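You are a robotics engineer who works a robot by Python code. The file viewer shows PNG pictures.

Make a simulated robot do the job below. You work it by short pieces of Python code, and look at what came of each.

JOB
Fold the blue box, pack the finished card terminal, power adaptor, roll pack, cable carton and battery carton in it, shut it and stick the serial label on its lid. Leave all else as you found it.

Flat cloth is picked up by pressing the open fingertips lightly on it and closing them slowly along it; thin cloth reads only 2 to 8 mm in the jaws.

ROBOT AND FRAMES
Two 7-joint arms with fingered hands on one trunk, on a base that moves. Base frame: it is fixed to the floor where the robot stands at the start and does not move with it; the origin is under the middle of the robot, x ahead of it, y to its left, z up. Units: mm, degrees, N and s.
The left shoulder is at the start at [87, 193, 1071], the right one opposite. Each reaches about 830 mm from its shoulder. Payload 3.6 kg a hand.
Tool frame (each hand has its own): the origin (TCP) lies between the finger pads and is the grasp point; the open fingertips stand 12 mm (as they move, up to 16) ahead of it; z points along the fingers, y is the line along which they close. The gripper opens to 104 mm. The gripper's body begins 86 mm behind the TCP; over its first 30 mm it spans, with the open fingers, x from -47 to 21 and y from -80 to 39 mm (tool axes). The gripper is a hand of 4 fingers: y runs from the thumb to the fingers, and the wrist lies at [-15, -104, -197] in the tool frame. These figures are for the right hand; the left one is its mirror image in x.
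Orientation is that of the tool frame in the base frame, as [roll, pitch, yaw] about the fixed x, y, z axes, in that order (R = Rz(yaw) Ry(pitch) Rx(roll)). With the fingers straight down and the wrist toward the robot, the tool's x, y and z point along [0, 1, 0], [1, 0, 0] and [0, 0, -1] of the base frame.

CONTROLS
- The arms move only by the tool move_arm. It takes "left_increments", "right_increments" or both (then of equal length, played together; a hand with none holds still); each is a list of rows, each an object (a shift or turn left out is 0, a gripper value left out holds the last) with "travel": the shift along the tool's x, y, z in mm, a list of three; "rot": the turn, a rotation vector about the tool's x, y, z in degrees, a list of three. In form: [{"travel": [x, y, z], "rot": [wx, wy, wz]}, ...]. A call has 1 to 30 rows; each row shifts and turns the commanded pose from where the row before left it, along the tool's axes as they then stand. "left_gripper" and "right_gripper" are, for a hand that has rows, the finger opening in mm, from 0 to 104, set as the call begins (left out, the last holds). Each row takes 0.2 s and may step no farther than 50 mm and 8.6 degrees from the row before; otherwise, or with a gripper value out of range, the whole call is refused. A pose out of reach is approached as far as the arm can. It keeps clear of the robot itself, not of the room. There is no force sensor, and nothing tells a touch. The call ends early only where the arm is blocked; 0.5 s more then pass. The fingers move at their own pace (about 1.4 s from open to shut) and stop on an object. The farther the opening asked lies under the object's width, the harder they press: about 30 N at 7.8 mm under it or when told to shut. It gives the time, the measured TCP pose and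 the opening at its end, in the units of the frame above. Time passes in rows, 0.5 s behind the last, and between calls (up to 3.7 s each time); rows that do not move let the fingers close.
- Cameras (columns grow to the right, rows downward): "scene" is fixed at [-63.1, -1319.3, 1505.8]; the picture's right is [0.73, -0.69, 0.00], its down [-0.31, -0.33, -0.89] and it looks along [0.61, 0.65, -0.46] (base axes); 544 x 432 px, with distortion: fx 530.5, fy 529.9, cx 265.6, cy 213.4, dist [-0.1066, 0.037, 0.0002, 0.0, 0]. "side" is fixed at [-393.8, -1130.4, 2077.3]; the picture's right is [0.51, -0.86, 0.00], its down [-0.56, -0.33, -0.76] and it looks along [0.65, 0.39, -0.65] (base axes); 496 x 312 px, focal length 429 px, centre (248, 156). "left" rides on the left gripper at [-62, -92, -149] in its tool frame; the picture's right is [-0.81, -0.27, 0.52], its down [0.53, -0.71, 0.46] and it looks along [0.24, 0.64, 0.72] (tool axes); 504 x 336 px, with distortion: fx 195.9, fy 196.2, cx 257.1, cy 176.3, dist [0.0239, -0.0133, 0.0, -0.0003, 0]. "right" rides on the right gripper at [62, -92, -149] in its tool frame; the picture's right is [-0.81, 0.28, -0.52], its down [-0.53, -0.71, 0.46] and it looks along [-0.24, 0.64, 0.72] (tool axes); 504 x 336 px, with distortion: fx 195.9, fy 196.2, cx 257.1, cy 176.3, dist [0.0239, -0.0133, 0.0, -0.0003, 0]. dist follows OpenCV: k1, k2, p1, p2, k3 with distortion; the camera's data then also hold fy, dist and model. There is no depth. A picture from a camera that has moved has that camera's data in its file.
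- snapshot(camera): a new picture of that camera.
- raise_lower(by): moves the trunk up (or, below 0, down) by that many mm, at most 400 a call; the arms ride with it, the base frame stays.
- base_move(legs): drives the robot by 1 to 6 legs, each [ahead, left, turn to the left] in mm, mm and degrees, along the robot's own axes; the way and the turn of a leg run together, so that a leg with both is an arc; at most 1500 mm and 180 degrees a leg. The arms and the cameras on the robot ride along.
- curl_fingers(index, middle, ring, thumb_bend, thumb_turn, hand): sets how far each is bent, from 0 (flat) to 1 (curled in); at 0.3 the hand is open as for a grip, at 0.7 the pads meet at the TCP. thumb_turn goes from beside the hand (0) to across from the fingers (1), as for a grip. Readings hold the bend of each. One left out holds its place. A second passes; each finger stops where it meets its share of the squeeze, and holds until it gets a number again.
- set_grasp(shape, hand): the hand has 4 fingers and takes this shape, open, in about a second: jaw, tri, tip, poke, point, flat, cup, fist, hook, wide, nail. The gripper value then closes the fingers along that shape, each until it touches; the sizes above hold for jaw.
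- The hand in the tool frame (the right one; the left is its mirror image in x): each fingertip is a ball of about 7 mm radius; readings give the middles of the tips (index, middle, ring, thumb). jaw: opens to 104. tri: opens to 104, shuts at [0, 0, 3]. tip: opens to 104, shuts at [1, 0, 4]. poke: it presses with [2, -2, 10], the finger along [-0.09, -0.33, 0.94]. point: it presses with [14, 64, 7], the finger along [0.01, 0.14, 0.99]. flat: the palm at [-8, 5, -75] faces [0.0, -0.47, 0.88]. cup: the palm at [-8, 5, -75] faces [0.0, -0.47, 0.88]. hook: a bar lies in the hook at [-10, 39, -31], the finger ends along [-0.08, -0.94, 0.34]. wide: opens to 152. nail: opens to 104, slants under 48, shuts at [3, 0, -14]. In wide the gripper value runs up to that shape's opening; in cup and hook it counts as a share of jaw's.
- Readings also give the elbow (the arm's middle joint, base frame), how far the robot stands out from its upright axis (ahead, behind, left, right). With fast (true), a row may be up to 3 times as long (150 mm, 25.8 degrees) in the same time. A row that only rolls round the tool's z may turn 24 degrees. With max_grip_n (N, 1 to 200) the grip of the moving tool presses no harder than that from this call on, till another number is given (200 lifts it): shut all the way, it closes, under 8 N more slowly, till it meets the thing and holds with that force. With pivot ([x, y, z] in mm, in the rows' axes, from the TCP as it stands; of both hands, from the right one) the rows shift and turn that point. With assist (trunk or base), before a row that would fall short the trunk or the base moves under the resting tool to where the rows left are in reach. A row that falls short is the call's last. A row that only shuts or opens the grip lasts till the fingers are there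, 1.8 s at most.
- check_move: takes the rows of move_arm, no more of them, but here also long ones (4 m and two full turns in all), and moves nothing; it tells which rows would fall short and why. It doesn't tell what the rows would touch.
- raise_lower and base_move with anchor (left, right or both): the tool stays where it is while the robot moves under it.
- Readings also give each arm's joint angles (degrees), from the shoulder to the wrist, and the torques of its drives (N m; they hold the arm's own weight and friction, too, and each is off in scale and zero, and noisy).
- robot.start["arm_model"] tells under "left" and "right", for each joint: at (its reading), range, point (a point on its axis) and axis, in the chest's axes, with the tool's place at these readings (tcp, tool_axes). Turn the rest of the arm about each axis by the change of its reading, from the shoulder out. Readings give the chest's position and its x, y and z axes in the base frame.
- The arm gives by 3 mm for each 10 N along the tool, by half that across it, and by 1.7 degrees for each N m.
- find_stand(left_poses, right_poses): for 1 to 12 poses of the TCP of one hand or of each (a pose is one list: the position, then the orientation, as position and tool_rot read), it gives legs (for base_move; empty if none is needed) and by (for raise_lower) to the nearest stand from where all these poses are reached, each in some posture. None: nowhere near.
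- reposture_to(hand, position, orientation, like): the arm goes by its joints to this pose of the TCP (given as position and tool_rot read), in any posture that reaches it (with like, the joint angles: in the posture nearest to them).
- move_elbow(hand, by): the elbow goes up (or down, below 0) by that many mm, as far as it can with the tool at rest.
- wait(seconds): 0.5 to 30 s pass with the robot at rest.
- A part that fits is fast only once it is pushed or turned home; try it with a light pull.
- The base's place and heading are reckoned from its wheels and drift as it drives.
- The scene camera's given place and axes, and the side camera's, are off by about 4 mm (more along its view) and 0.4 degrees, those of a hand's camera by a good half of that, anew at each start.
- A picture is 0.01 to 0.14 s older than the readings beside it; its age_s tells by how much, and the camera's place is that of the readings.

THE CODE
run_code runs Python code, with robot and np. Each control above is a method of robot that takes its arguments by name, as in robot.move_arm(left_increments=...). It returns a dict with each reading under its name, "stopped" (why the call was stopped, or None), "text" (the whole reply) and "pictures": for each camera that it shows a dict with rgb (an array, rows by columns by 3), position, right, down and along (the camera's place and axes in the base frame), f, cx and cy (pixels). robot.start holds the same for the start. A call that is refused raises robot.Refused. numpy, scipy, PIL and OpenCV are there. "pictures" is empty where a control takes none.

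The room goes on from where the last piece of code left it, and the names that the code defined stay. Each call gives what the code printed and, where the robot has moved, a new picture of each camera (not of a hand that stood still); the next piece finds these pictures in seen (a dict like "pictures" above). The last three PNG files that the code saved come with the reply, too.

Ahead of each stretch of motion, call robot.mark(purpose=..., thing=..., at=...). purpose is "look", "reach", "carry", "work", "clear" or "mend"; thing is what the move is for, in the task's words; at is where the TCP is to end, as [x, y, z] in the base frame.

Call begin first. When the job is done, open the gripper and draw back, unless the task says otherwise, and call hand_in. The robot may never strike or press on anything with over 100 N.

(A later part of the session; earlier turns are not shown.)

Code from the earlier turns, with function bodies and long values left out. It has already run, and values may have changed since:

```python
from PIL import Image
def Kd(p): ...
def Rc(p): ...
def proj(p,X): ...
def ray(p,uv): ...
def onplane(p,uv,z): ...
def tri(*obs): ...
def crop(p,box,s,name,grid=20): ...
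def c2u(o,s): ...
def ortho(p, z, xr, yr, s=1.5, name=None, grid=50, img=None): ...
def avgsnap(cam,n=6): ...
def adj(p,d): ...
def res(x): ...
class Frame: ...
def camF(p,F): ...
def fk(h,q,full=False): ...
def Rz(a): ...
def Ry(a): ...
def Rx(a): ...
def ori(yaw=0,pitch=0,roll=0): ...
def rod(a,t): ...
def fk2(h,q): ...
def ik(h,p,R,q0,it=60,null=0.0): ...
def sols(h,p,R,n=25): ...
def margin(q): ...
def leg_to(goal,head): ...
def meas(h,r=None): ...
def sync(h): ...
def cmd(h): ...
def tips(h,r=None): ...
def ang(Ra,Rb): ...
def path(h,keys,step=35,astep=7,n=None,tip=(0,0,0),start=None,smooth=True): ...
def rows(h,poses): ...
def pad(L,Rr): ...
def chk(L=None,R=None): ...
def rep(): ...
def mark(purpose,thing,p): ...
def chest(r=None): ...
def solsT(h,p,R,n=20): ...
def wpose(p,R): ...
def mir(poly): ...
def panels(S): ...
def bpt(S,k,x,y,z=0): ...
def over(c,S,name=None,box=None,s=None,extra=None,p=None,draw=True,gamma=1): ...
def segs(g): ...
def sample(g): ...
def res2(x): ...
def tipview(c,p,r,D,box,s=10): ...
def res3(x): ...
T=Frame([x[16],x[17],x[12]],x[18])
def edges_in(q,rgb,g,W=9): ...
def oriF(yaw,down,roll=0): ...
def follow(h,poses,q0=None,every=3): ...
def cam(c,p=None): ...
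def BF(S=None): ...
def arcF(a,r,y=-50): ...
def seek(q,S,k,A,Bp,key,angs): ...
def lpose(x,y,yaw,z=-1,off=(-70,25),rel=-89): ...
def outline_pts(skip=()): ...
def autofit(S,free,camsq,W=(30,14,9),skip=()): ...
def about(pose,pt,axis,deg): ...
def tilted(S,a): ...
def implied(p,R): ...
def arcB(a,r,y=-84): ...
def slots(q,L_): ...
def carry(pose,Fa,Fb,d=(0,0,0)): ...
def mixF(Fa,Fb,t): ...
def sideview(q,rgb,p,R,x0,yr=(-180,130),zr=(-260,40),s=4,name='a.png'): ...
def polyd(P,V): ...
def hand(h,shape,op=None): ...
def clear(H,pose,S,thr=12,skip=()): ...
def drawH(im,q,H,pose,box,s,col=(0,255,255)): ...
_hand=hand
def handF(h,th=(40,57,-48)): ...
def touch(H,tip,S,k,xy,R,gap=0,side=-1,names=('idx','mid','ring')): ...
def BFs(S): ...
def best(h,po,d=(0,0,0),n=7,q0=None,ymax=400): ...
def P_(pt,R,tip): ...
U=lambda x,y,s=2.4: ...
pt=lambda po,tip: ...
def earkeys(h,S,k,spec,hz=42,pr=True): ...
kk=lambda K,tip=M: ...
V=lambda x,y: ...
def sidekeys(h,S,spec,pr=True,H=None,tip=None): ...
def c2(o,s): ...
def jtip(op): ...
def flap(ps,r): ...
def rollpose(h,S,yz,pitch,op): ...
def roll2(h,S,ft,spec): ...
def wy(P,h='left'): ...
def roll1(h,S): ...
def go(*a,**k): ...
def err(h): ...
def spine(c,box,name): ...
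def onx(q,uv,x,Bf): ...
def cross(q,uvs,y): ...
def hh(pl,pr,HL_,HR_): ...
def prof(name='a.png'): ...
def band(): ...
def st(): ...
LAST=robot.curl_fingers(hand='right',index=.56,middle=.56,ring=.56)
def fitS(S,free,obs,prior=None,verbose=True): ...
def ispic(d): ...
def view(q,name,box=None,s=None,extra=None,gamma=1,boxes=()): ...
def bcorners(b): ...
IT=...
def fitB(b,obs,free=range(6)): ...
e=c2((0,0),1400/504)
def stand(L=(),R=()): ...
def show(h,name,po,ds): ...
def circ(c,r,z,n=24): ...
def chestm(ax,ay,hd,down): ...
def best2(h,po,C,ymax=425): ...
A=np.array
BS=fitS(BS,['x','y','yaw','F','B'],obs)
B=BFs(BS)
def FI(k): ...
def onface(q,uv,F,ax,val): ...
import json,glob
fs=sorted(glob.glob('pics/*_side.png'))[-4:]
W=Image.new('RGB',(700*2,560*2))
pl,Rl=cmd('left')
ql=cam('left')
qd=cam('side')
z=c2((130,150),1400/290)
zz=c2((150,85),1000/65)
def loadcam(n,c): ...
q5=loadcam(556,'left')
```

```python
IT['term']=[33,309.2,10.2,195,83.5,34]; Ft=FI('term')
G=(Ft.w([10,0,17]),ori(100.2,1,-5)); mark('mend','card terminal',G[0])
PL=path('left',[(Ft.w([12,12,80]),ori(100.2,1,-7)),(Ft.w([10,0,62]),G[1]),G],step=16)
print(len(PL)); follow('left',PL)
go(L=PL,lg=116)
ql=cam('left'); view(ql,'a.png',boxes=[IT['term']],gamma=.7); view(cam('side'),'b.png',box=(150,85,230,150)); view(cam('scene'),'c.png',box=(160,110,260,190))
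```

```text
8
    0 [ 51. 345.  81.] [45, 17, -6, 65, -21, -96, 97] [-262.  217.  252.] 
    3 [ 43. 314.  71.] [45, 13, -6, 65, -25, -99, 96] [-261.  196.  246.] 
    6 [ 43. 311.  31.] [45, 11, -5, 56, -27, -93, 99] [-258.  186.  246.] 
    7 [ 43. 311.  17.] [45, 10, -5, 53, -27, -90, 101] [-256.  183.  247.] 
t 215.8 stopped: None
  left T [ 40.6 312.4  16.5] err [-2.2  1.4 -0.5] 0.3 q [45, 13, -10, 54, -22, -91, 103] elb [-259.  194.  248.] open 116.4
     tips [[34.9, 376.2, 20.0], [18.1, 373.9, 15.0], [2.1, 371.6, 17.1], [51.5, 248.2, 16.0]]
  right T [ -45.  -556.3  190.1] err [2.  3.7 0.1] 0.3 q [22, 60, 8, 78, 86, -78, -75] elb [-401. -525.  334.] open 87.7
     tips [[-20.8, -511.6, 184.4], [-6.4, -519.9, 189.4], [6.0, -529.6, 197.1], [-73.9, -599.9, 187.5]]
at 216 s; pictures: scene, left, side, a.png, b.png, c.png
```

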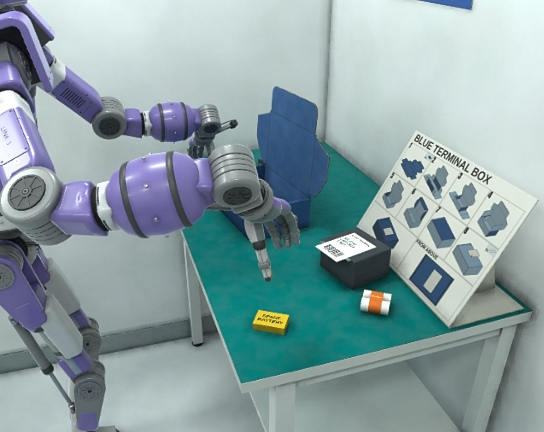

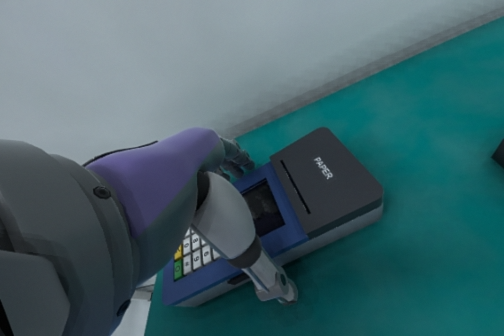

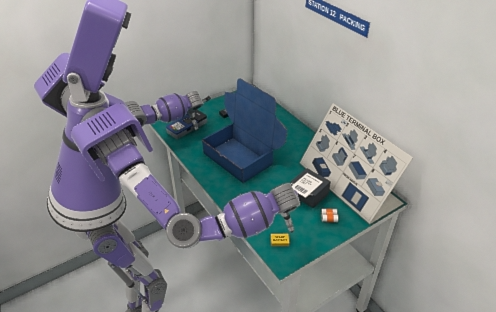

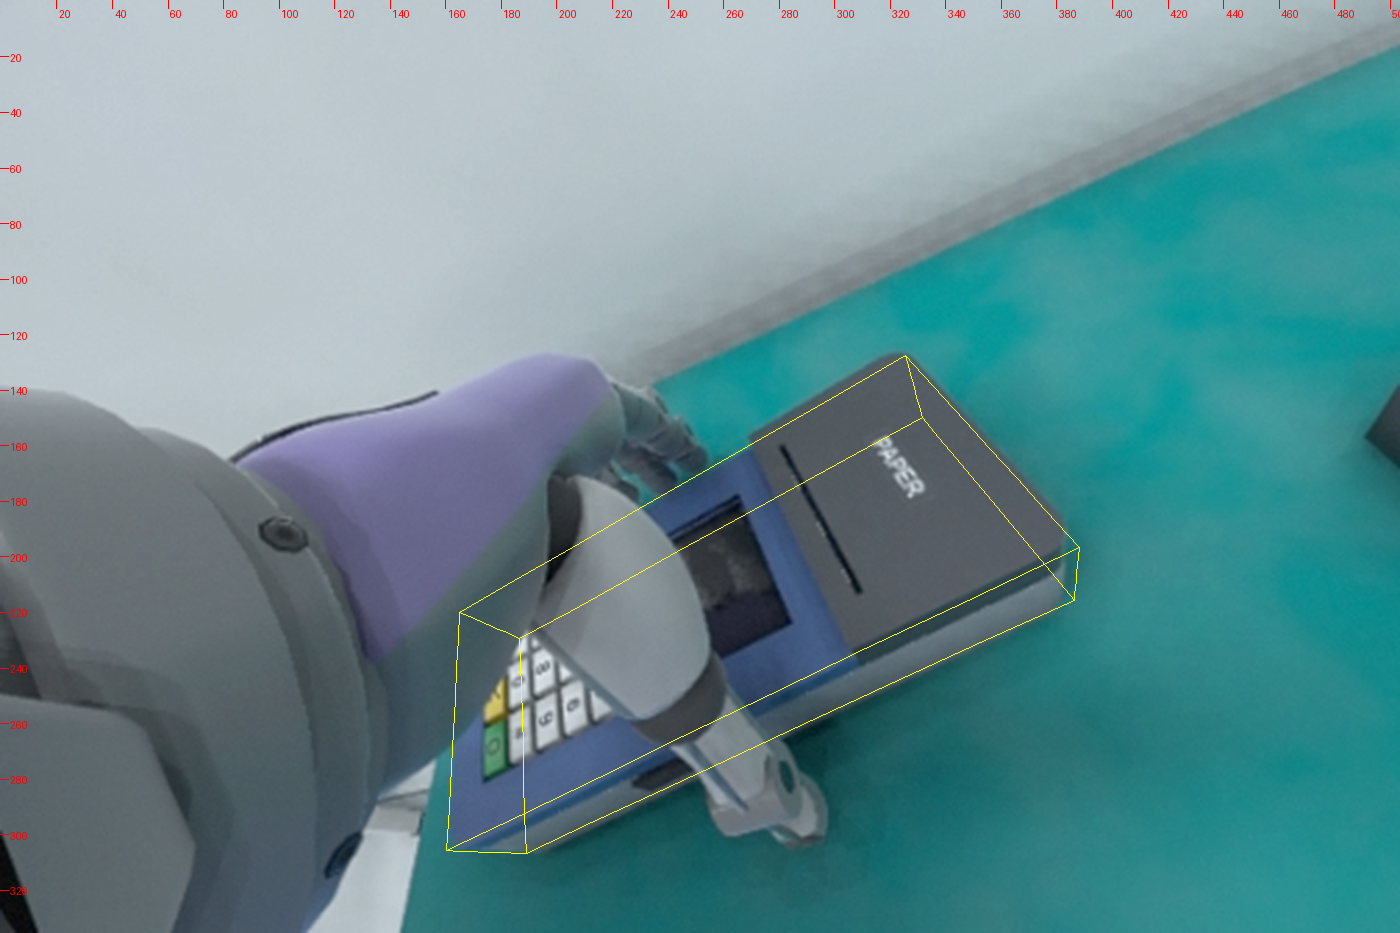

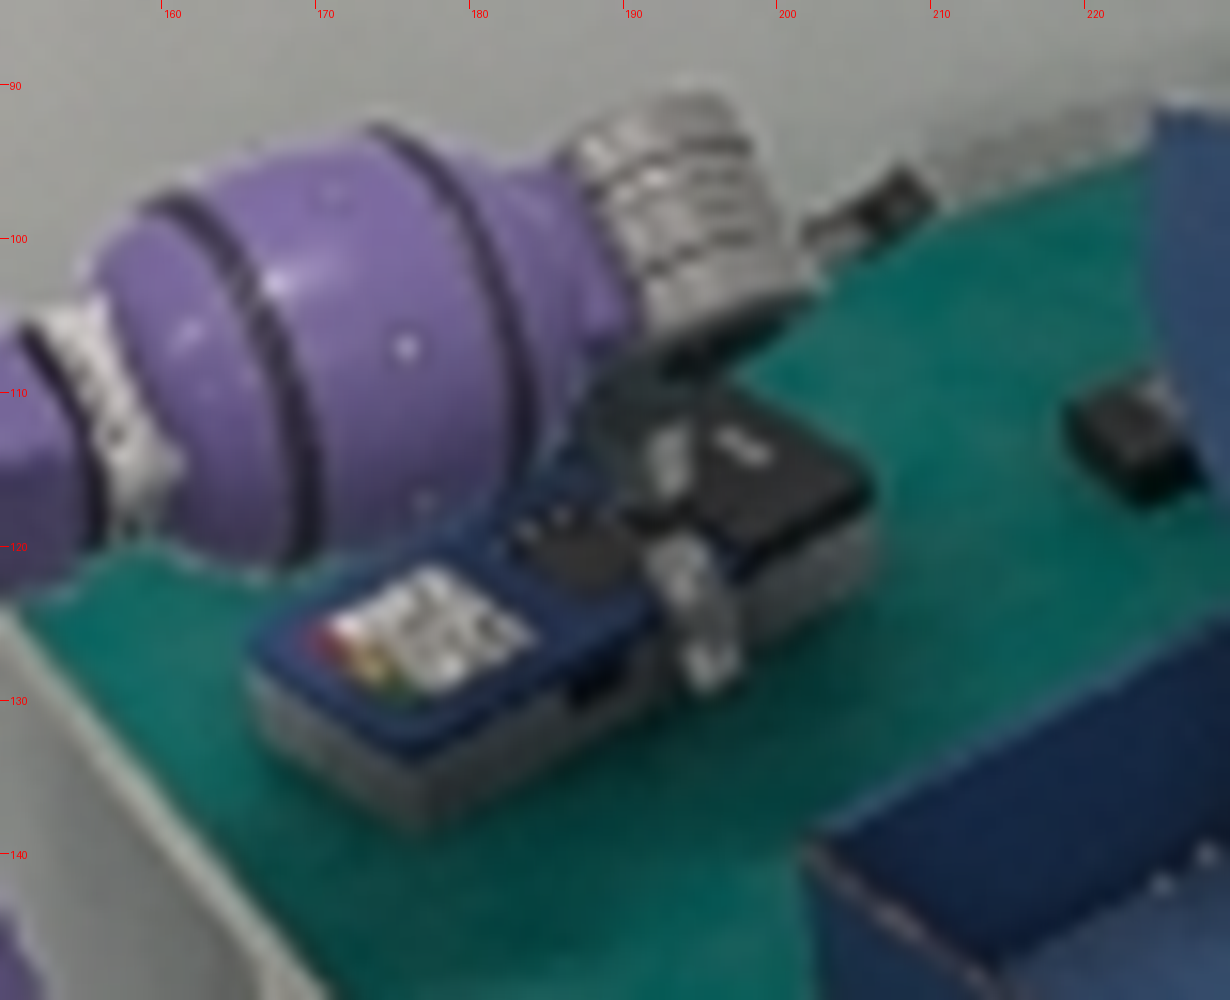

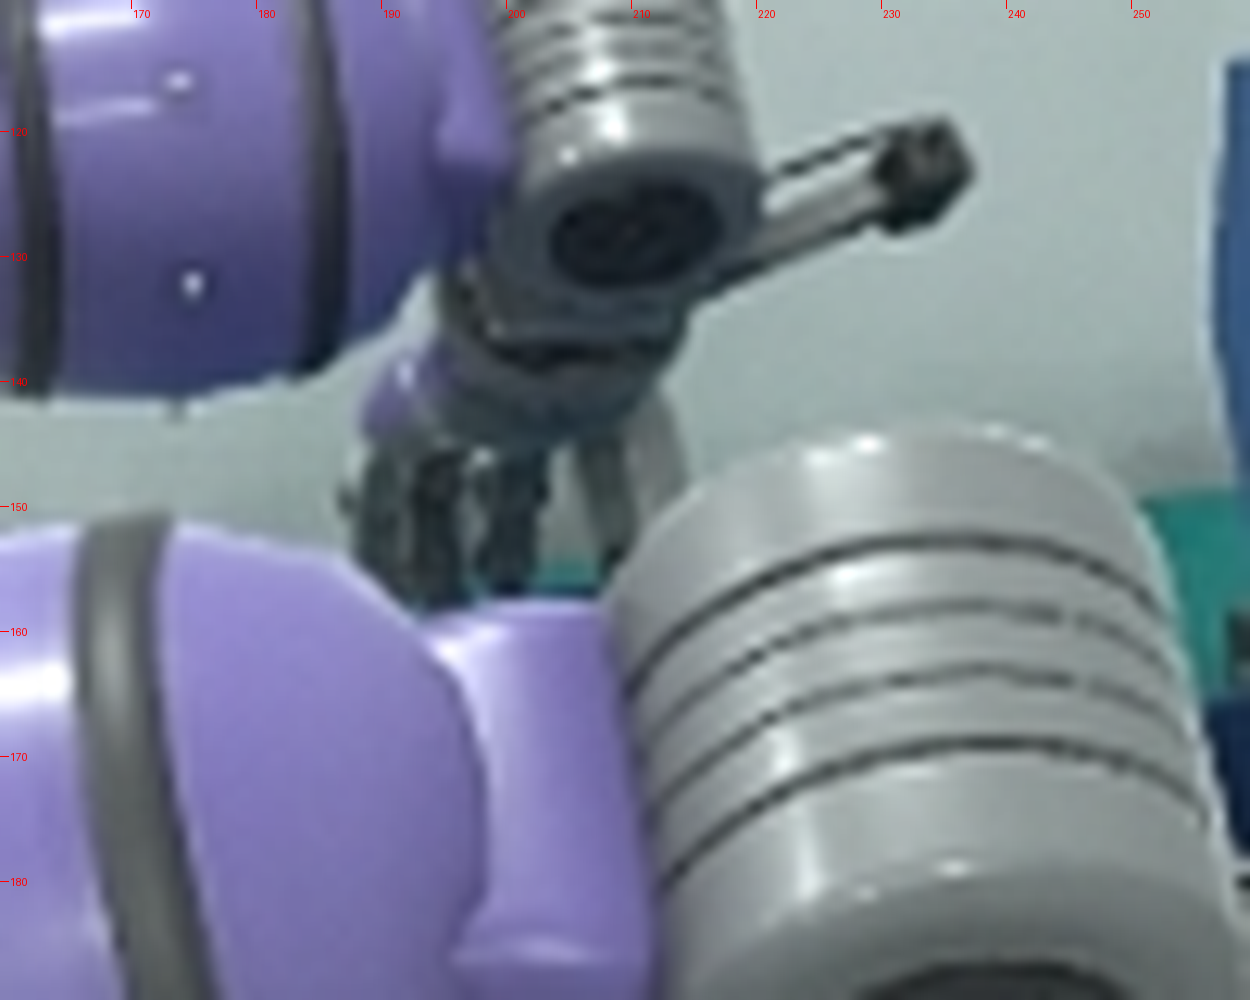

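```python
go(L=[G],lg=78,max_grip_n=14)
print(LAST['left_bend'],LAST['left_fingertips'])
ql=cam('left'); view(ql,'a.png',boxes=[IT['term']],gamma=.7); view(cam('side'),'b.png',box=(150,85,230,150))
```

```text
t 217.4 stopped: None
  left T [ 40.7 312.3  16.6] err [-2.2  1.3 -0.4] 0.2 q [45, 13, -10, 54, -21, -91, 103] elb [-260.  197.  248.] open 82.3
     tips [[37.8, 359.0, 13.9], [21.8, 355.2, 12.6], [5.0, 352.7, 15.1], [49.5, 264.9, 12.6]]
  right T [ -45.1 -556.3  189.9] err [ 1.9  3.7 -0.1] 0.3 q [22, 60, 8, 78, 86, -78, -75] elb [-401. -525.  334.] open 87.7
     tips [[-20.8, -511.7, 184.2], [-6.5, -520.0, 189.2], [5.9, -529.6, 196.9], [-74.0, -599.9, 187.3]]
[0.4, 0.4, 0.4, 0.38, 0.98] [[-5.3, 46.4, 3.9], [11.2, 45.5, 3.7], [27.9, 46.1, -0.3], [0.1, -48.3, 3.2]]
at 217 s; pictures: scene, left, side, a.png, b.png
```

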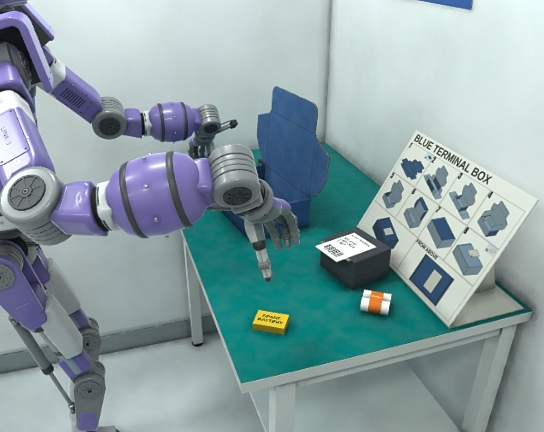

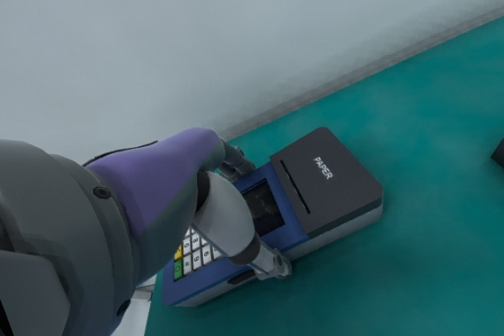

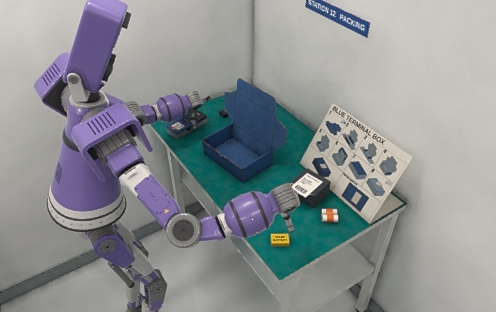

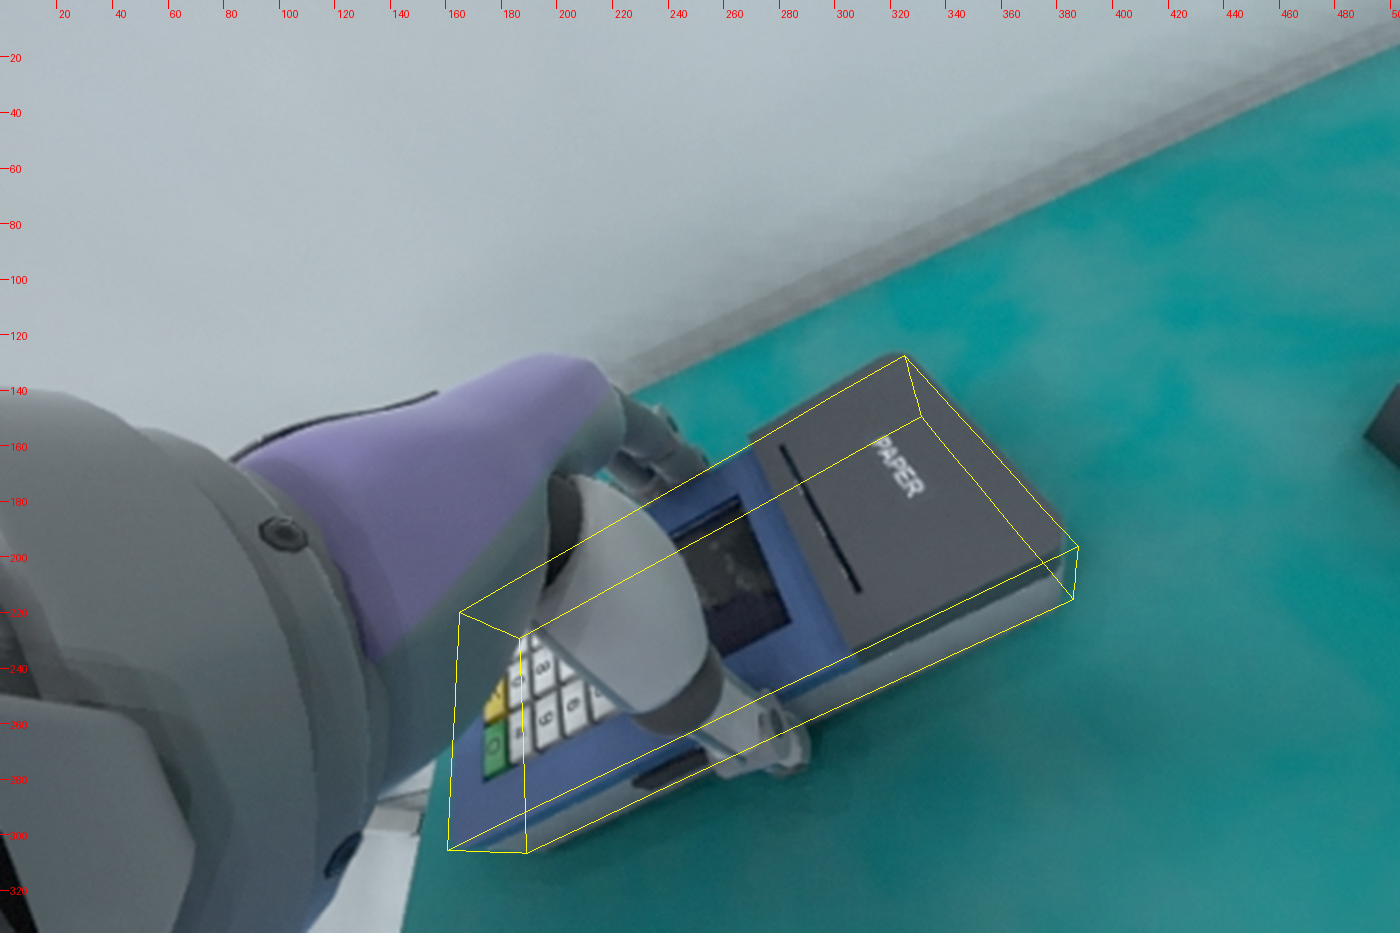

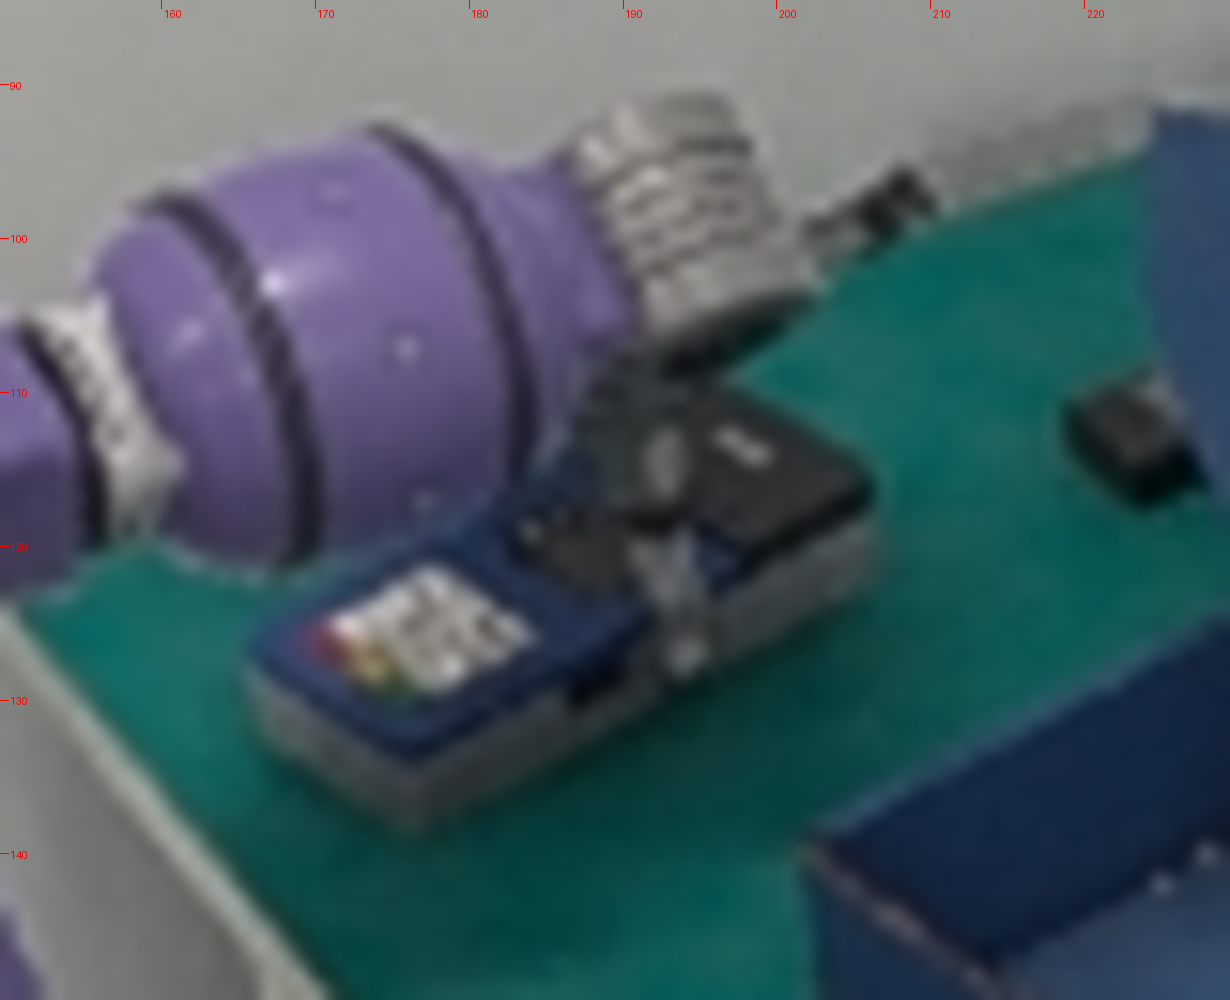

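```python
PT=(B.w([15,-10,19.5]),ori(BS['yaw'],1,-5)); mark('carry','card terminal',PT[0])
go(L=[(G[0]+[0,0,z_],G[1]) for z_ in(4,12,24)])
print(LAST['left_bend'],LAST['left_fingertips'],LAST['left_joint torques'])
ql=cam('left'); tb=IT['term']+[22]; view(ql,'a.png',boxes=[tb],gamma=.7); view(cam('side'),'b.png',box=(150,85,230,150),boxes=[tb])
```

```text
t 218.6 stopped: None
  left T [ 40.  311.7  40.8] err [-2.9  0.7 -0.2] 0.2 q [44, 14, -10, 60, -21, -96, 100] elb [-261.  199.  247.] open 81.3
     tips [[37.1, 358.4, 38.0], [21.1, 354.5, 36.8], [4.3, 352.0, 39.3], [48.8, 264.2, 36.9]]
  right T [ -44.9 -556.2  190. ] err [ 2.1  3.8 -0. ] 0.3 q [22, 60, 8, 78, 86, -78, -75] elb [-401. -525.  334.] open 87.7
     tips [[-20.6, -511.5, 184.3], [-6.2, -519.9, 189.3], [6.2, -529.5, 197.0], [-73.7, -599.8, 187.4]]
[0.4, 0.4, 0.41, 0.38, 0.99] [[-5.3, 46.4, 3.9], [11.2, 45.5, 3.7], [27.9, 46.1, -0.3], [0.1, -48.3, 3.2]] [16.49, 3.65, 2.42, 7.39, -0.99, 0.01, -0.08]
at 219 s; pictures: scene, left, side, a.png, b.png
```

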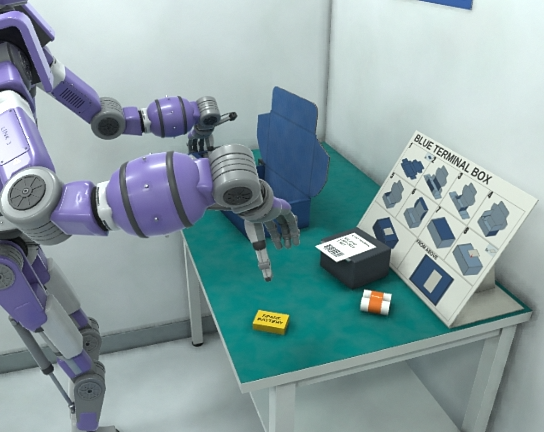

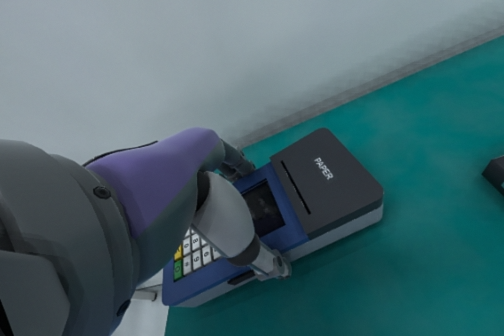

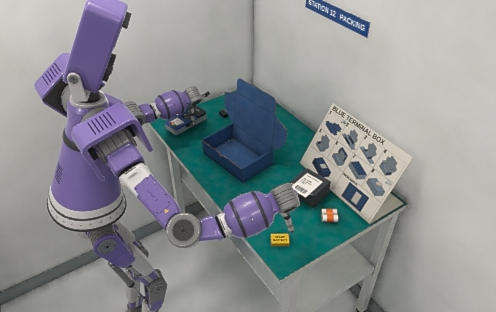

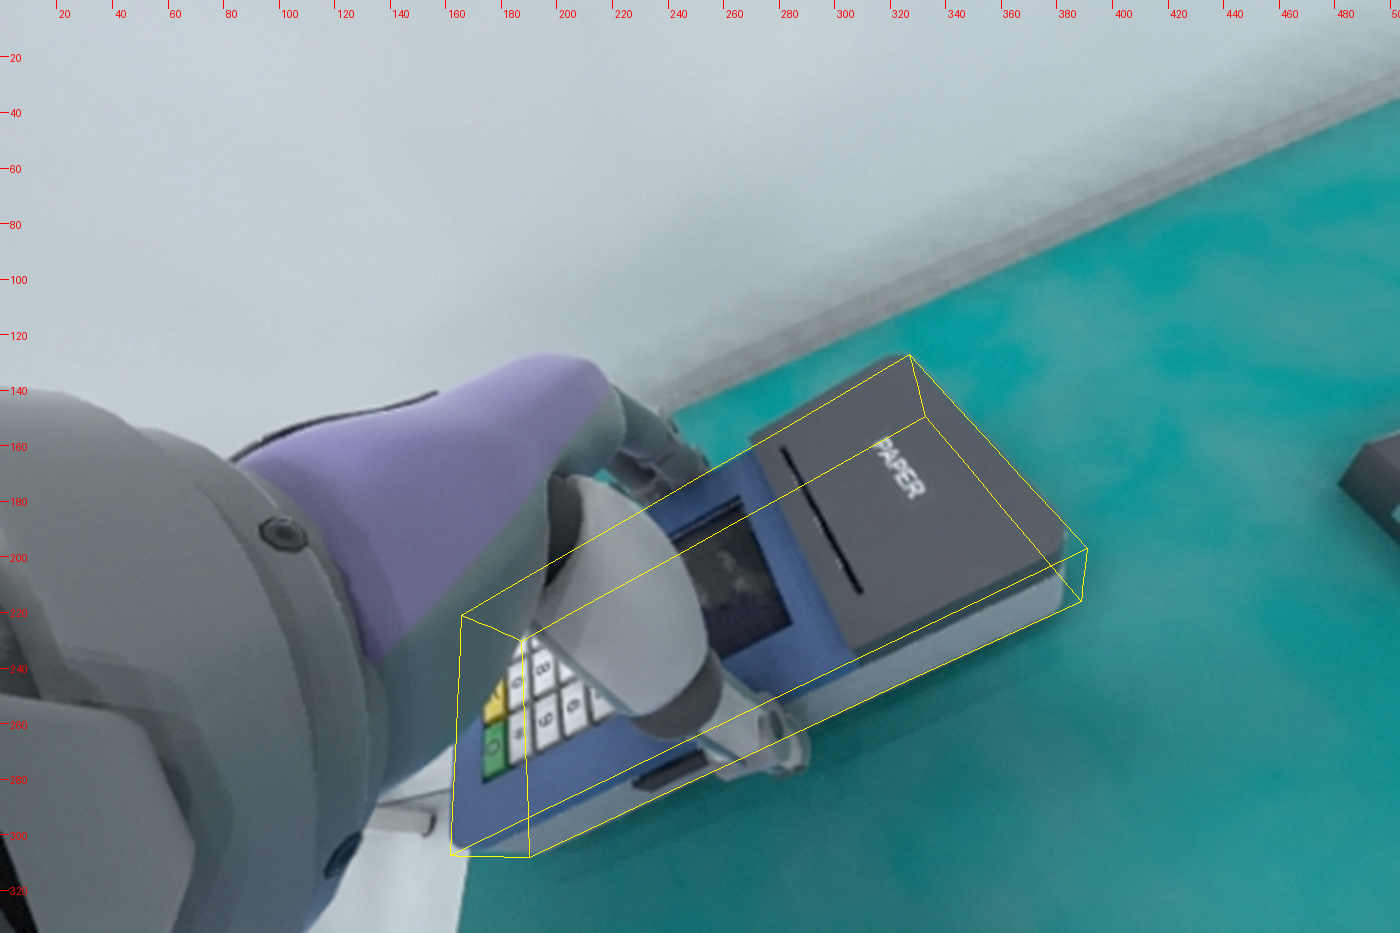

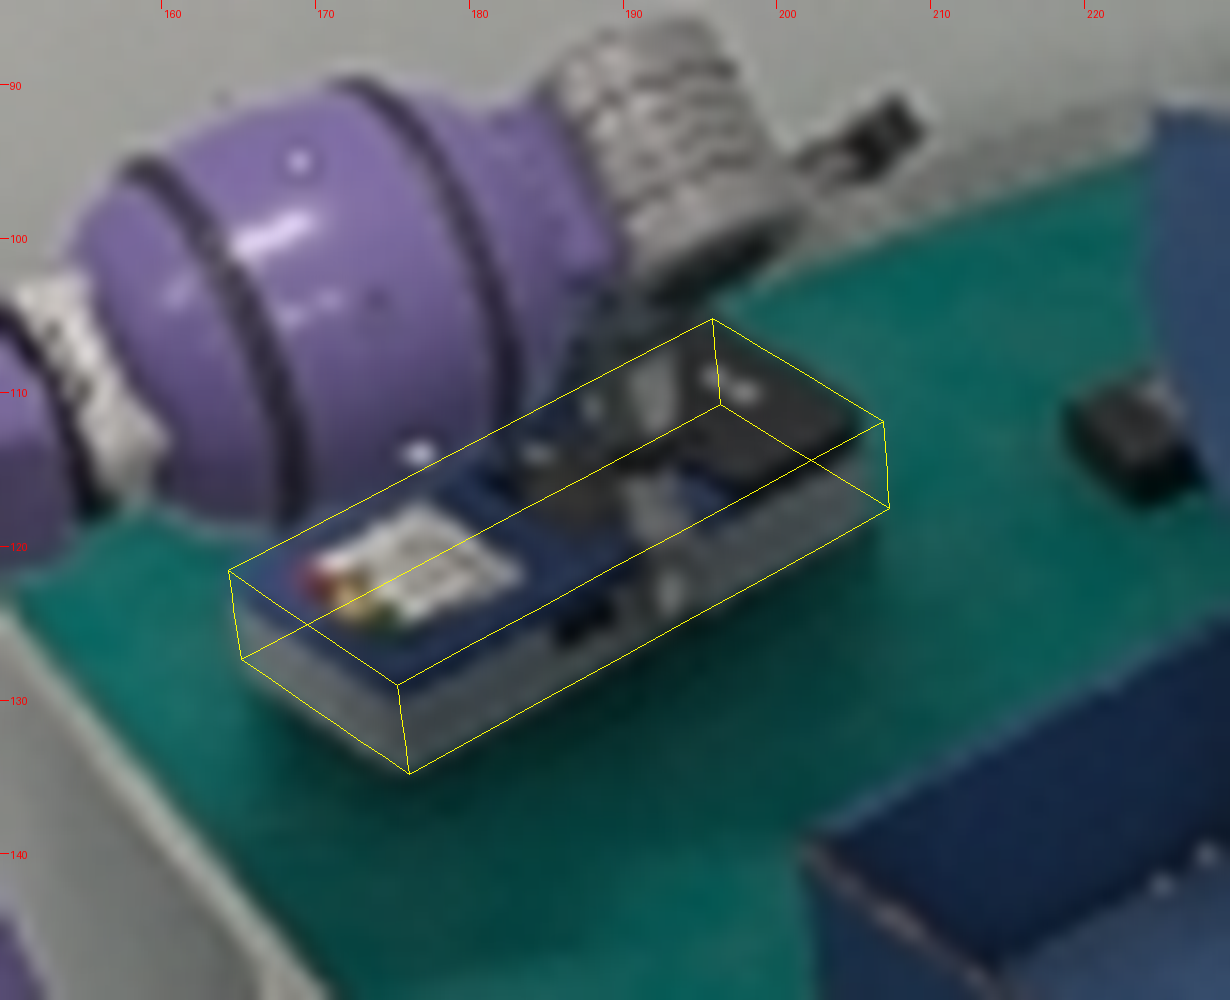

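```python
def withitem(H,b,pose,name):
    V=bcorners(b); pts=[]
    for i,j in[(0,1),(1,2),(2,3),(3,0),(4,5),(5,6),(6,7),(7,4)]: pts+=list(np.linspace(V[i],V[j],12))
    P_=(np.array(pts)-pose[0])@pose[1]
    return np.r_[H[0],[name]*len(P_)],np.r_[H[1],P_],np.r_[H[2],np.zeros(len(P_))]
Hterm=withitem(_hand('left','jaw',82),IT['term']+[22],meas('left'),'term')
p,R=cmd('left'); yb=BS['yaw']
OV=(B.w([8,-9,112]),ori(yb,1,-5))
PL=path('left',[(p+[-2,-6,50],ori(96,1,-5)),(A([45,215,128]),ori(70,1,-5)),(B.w([-12,95,130]),ori(30,1,-5)),(B.w([2,8,124]),ori(yb+3,1,-5)),OV],step=30,astep=6.5)
for i,po in enumerate(PL): print(i,np.round(po[0]),clear(Hterm,po,BS,25))
q=follow('left',PL,every=4); chk(L=PL)
for z_ in(80,50,19): print(clear(Hterm,(B.w([15,-9,z_]),OV[1]),BS,25,skip=('base','eFL','eFR','eBL','eBR','SL','SR')))
```

```text
0 [ 41. 309.  73.] []
1 [ 41. 304.  93.] []
2 [ 41. 291. 106.] []
3 [ 42. 270. 117.] []
4 [ 43. 244. 124.] []
5 [ 45. 220. 128.] []
6 [ 47. 198. 128.] []
7 [ 49. 176. 129.] []
8 [ 53. 153. 129.] ['term-dL 24@196,156']
9 [ 58. 130. 130.] []
10 [ 63. 107. 130.] []
11 [ 69.  83. 130.] []
12 [ 74.  58. 130.] []
13 [ 81.  32. 129.] []
14 [ 88.   6. 128.] []
15 [ 97. -20. 125.] ['term-pL 23@34,227', 'term-IL 24@34,197']
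16 [107. -40. 112.] []
    0 [ 41. 309.  73.] [44, 14, -9, 67, -21, -100, 96] [-264.  204.  246.] 
    4 [ 43. 244. 124.] [39, 13, -12, 87, -20, -104, 78] [-283.  196.  229.] 
    8 [ 53. 153. 129.] [37, 10, -18, 94, -17, -98, 65] [-292.  175.  219.] 
    12 [ 74.  58. 130.] [40, 7, -26, 91, -9, -90, 54] [-278.  157.  226.] 
    16 [107. -40. 112.] [48, 2, -34, 75, 1, -74, 43] [-246.  127.  251.] 
check: every row is in reach
['idx-B 21@169,-15', 'mid-B 21@167,2', 'ring-B 21@166,20', 'idx-lid 19@199,-13', 'mid-lid 19@197,5', 'ring-lid 19@196,23', 'term-IR 24@56,-241']
['idx-B 17@169,-13', 'mid-B 17@168,5', 'ring-B 16@166,23', 'idx-lid 17@169,-13', 'mid-lid 17@168,5', 'ring-lid 16@166,23', 'term-IR 24@56,-271']
['idx-B 14@138,-13', 'mid-B 14@137,5', 'ring-B 14@135,23', 'term-IR 24@55,-268', 'term-table 2']
at 219 s; pictures: scene, side
```

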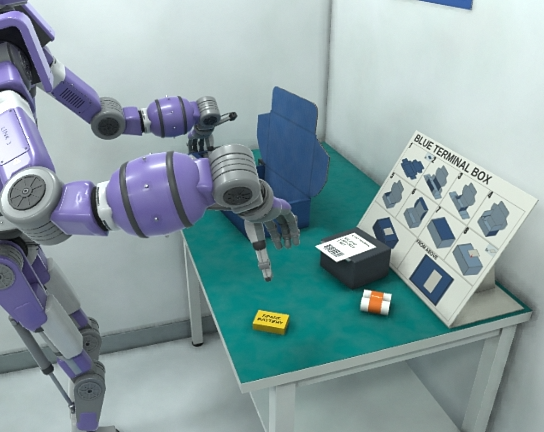

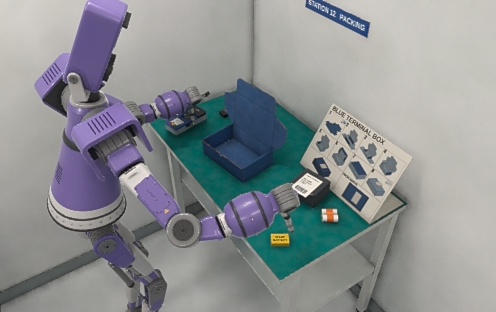

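```python
go(L=PL)
ql=cam('left'); over('left',BS,'a.png',gamma=.7); over('side',BS,'b.png',box=(170,65,310,200))
```

```text
t 223.3 stopped: None
  left T [105.4 -40.6 112. ] err [-1.8 -0.2 -0. ] 0.5 q [51, 6, -40, 76, 6, -74, 48] elb [-238.  143.  259.] open 80.9
     tips [[152.2, -40.1, 109.4], [149.2, -23.9, 108.0], [147.2, -7.8, 110.6], [57.6, -47.1, 107.9]]
  right T [ -44.9 -556.2  189.7] err [ 2.1  3.8 -0.3] 0.4 q [22, 60, 8, 78, 86, -78, -75] elb [-401. -525.  334.] open 87.7
     tips [[-20.6, -511.5, 184.0], [-6.2, -519.9, 189.0], [6.2, -529.5, 196.6], [-73.7, -599.8, 187.1]]
at 223 s; pictures: scene, left, side, a.png, b.png
```

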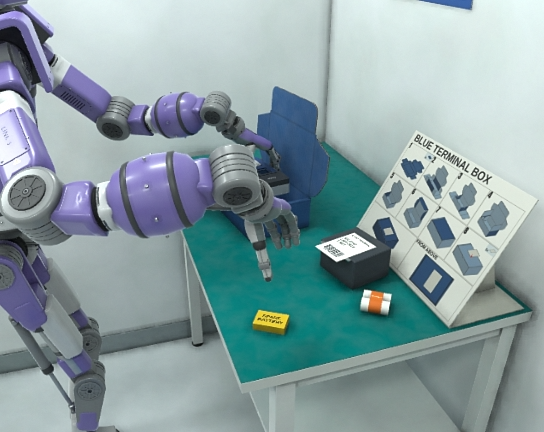

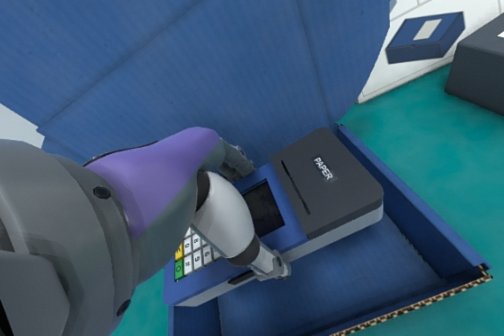

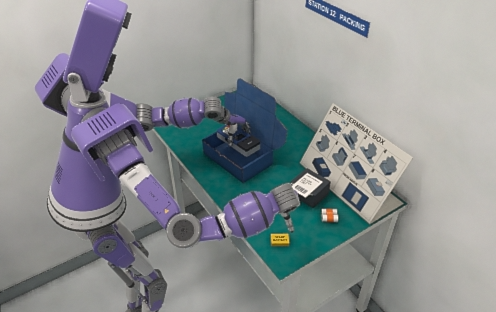

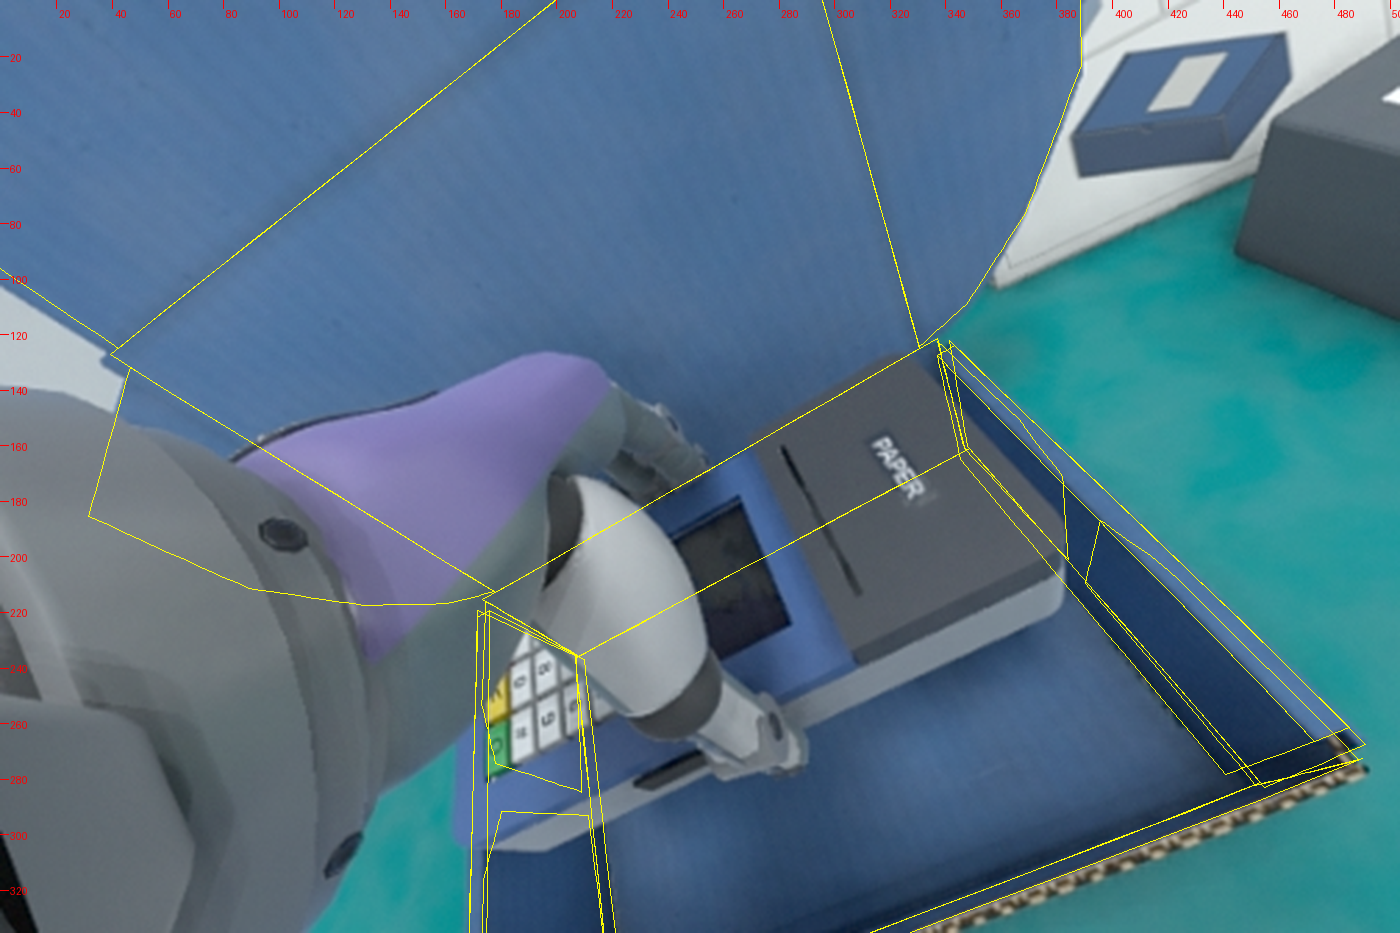

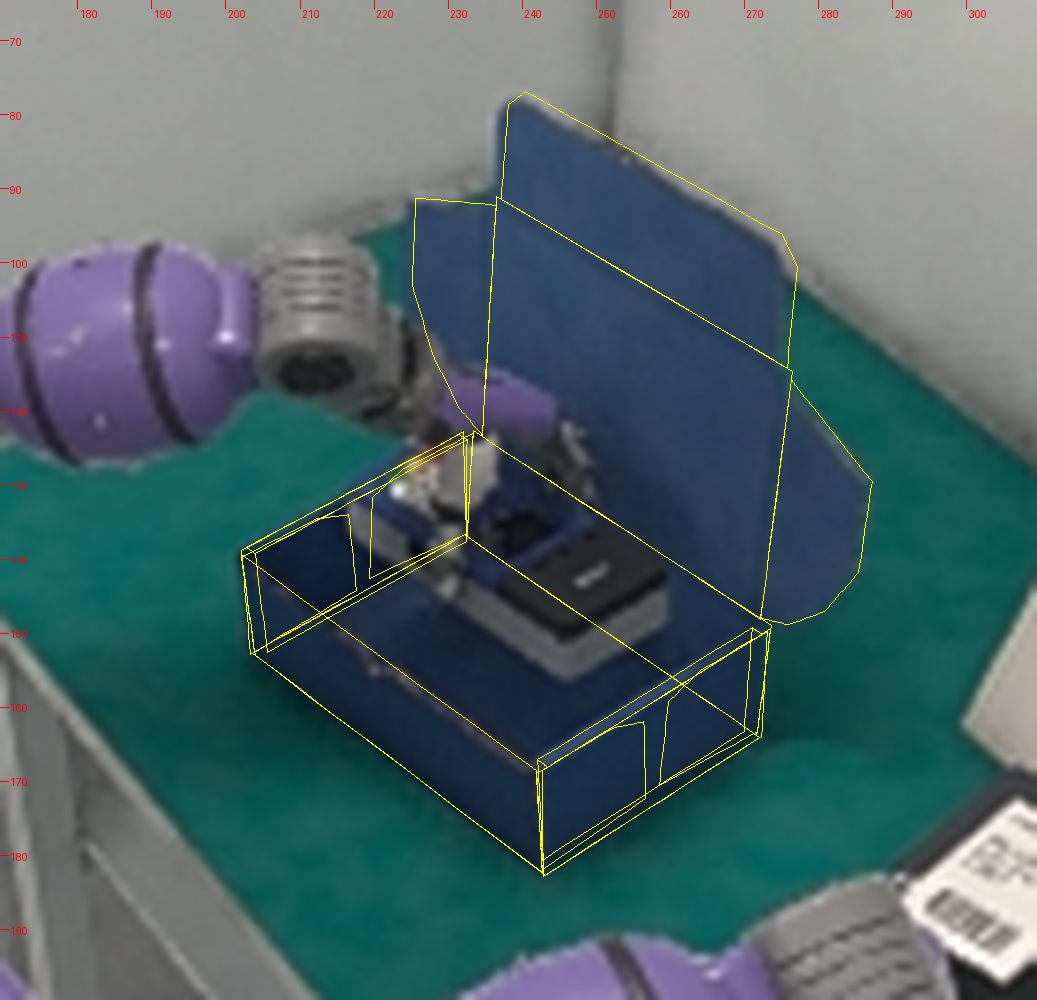

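```python
BS.update(F=85.6,B=85.3,x=97.6); B=BFs(BS)
PT=(B.w([17,-9,18.3]),ori(yb,1,-5)); mark('carry','card terminal',PT[0])
PL=[(B.w([x_,-9,z_]),PT[1]) for x_,z_ in((11,96),(14,72),(16,49),(17,32),(17,22),(17,18.3))]
go(L=PL,quiet=True); print(np.round(err('left'),1))
mark('clear','card terminal',PT[0]); go(L=[PT],lg=93)
print(np.round(B.l(tips('left')),1))
ql=cam('left'); tb=[*B.w([15,0,0])[:2],yb-90,195,83.5,34,0]; over('left',BS,'a.png',gamma=.7,draw=False); view(ql,'b.png',boxes=[tb],gamma=.7)
```

```text
[-1.5  0.6  1.9]
t 226.1 stopped: None
  left T [114.1 -38.6  20.2] err [-1.6  0.6  1.9] 0.1 q [49, 2, -41, 57, 2, -57, 50] elb [-246.  125.  251.] open 93.4
     tips [[168.0, -37.6, 17.7], [164.9, -20.8, 16.8], [163.9, -3.5, 18.5], [59.9, -46.0, 16.1]]
  right T [ -46.2 -556.2  187.5] err [ 0.8  3.8 -2.5] 0.4 q [22, 60, 8, 78, 86, -78, -75] elb [-401. -525.  334.] open 87.7
     tips [[-21.9, -511.6, 181.8], [-7.5, -519.9, 186.8], [4.9, -529.5, 194.4], [-75.0, -599.8, 184.9]]
[[ 69.2 -14.3  17.7]
 [ 68.3   2.8  16.8]
 [ 69.5  20.1  18.5]
 [-39.1  -8.5  16.1]]
at 226 s; pictures: scene, left, side, a.png, b.png
```

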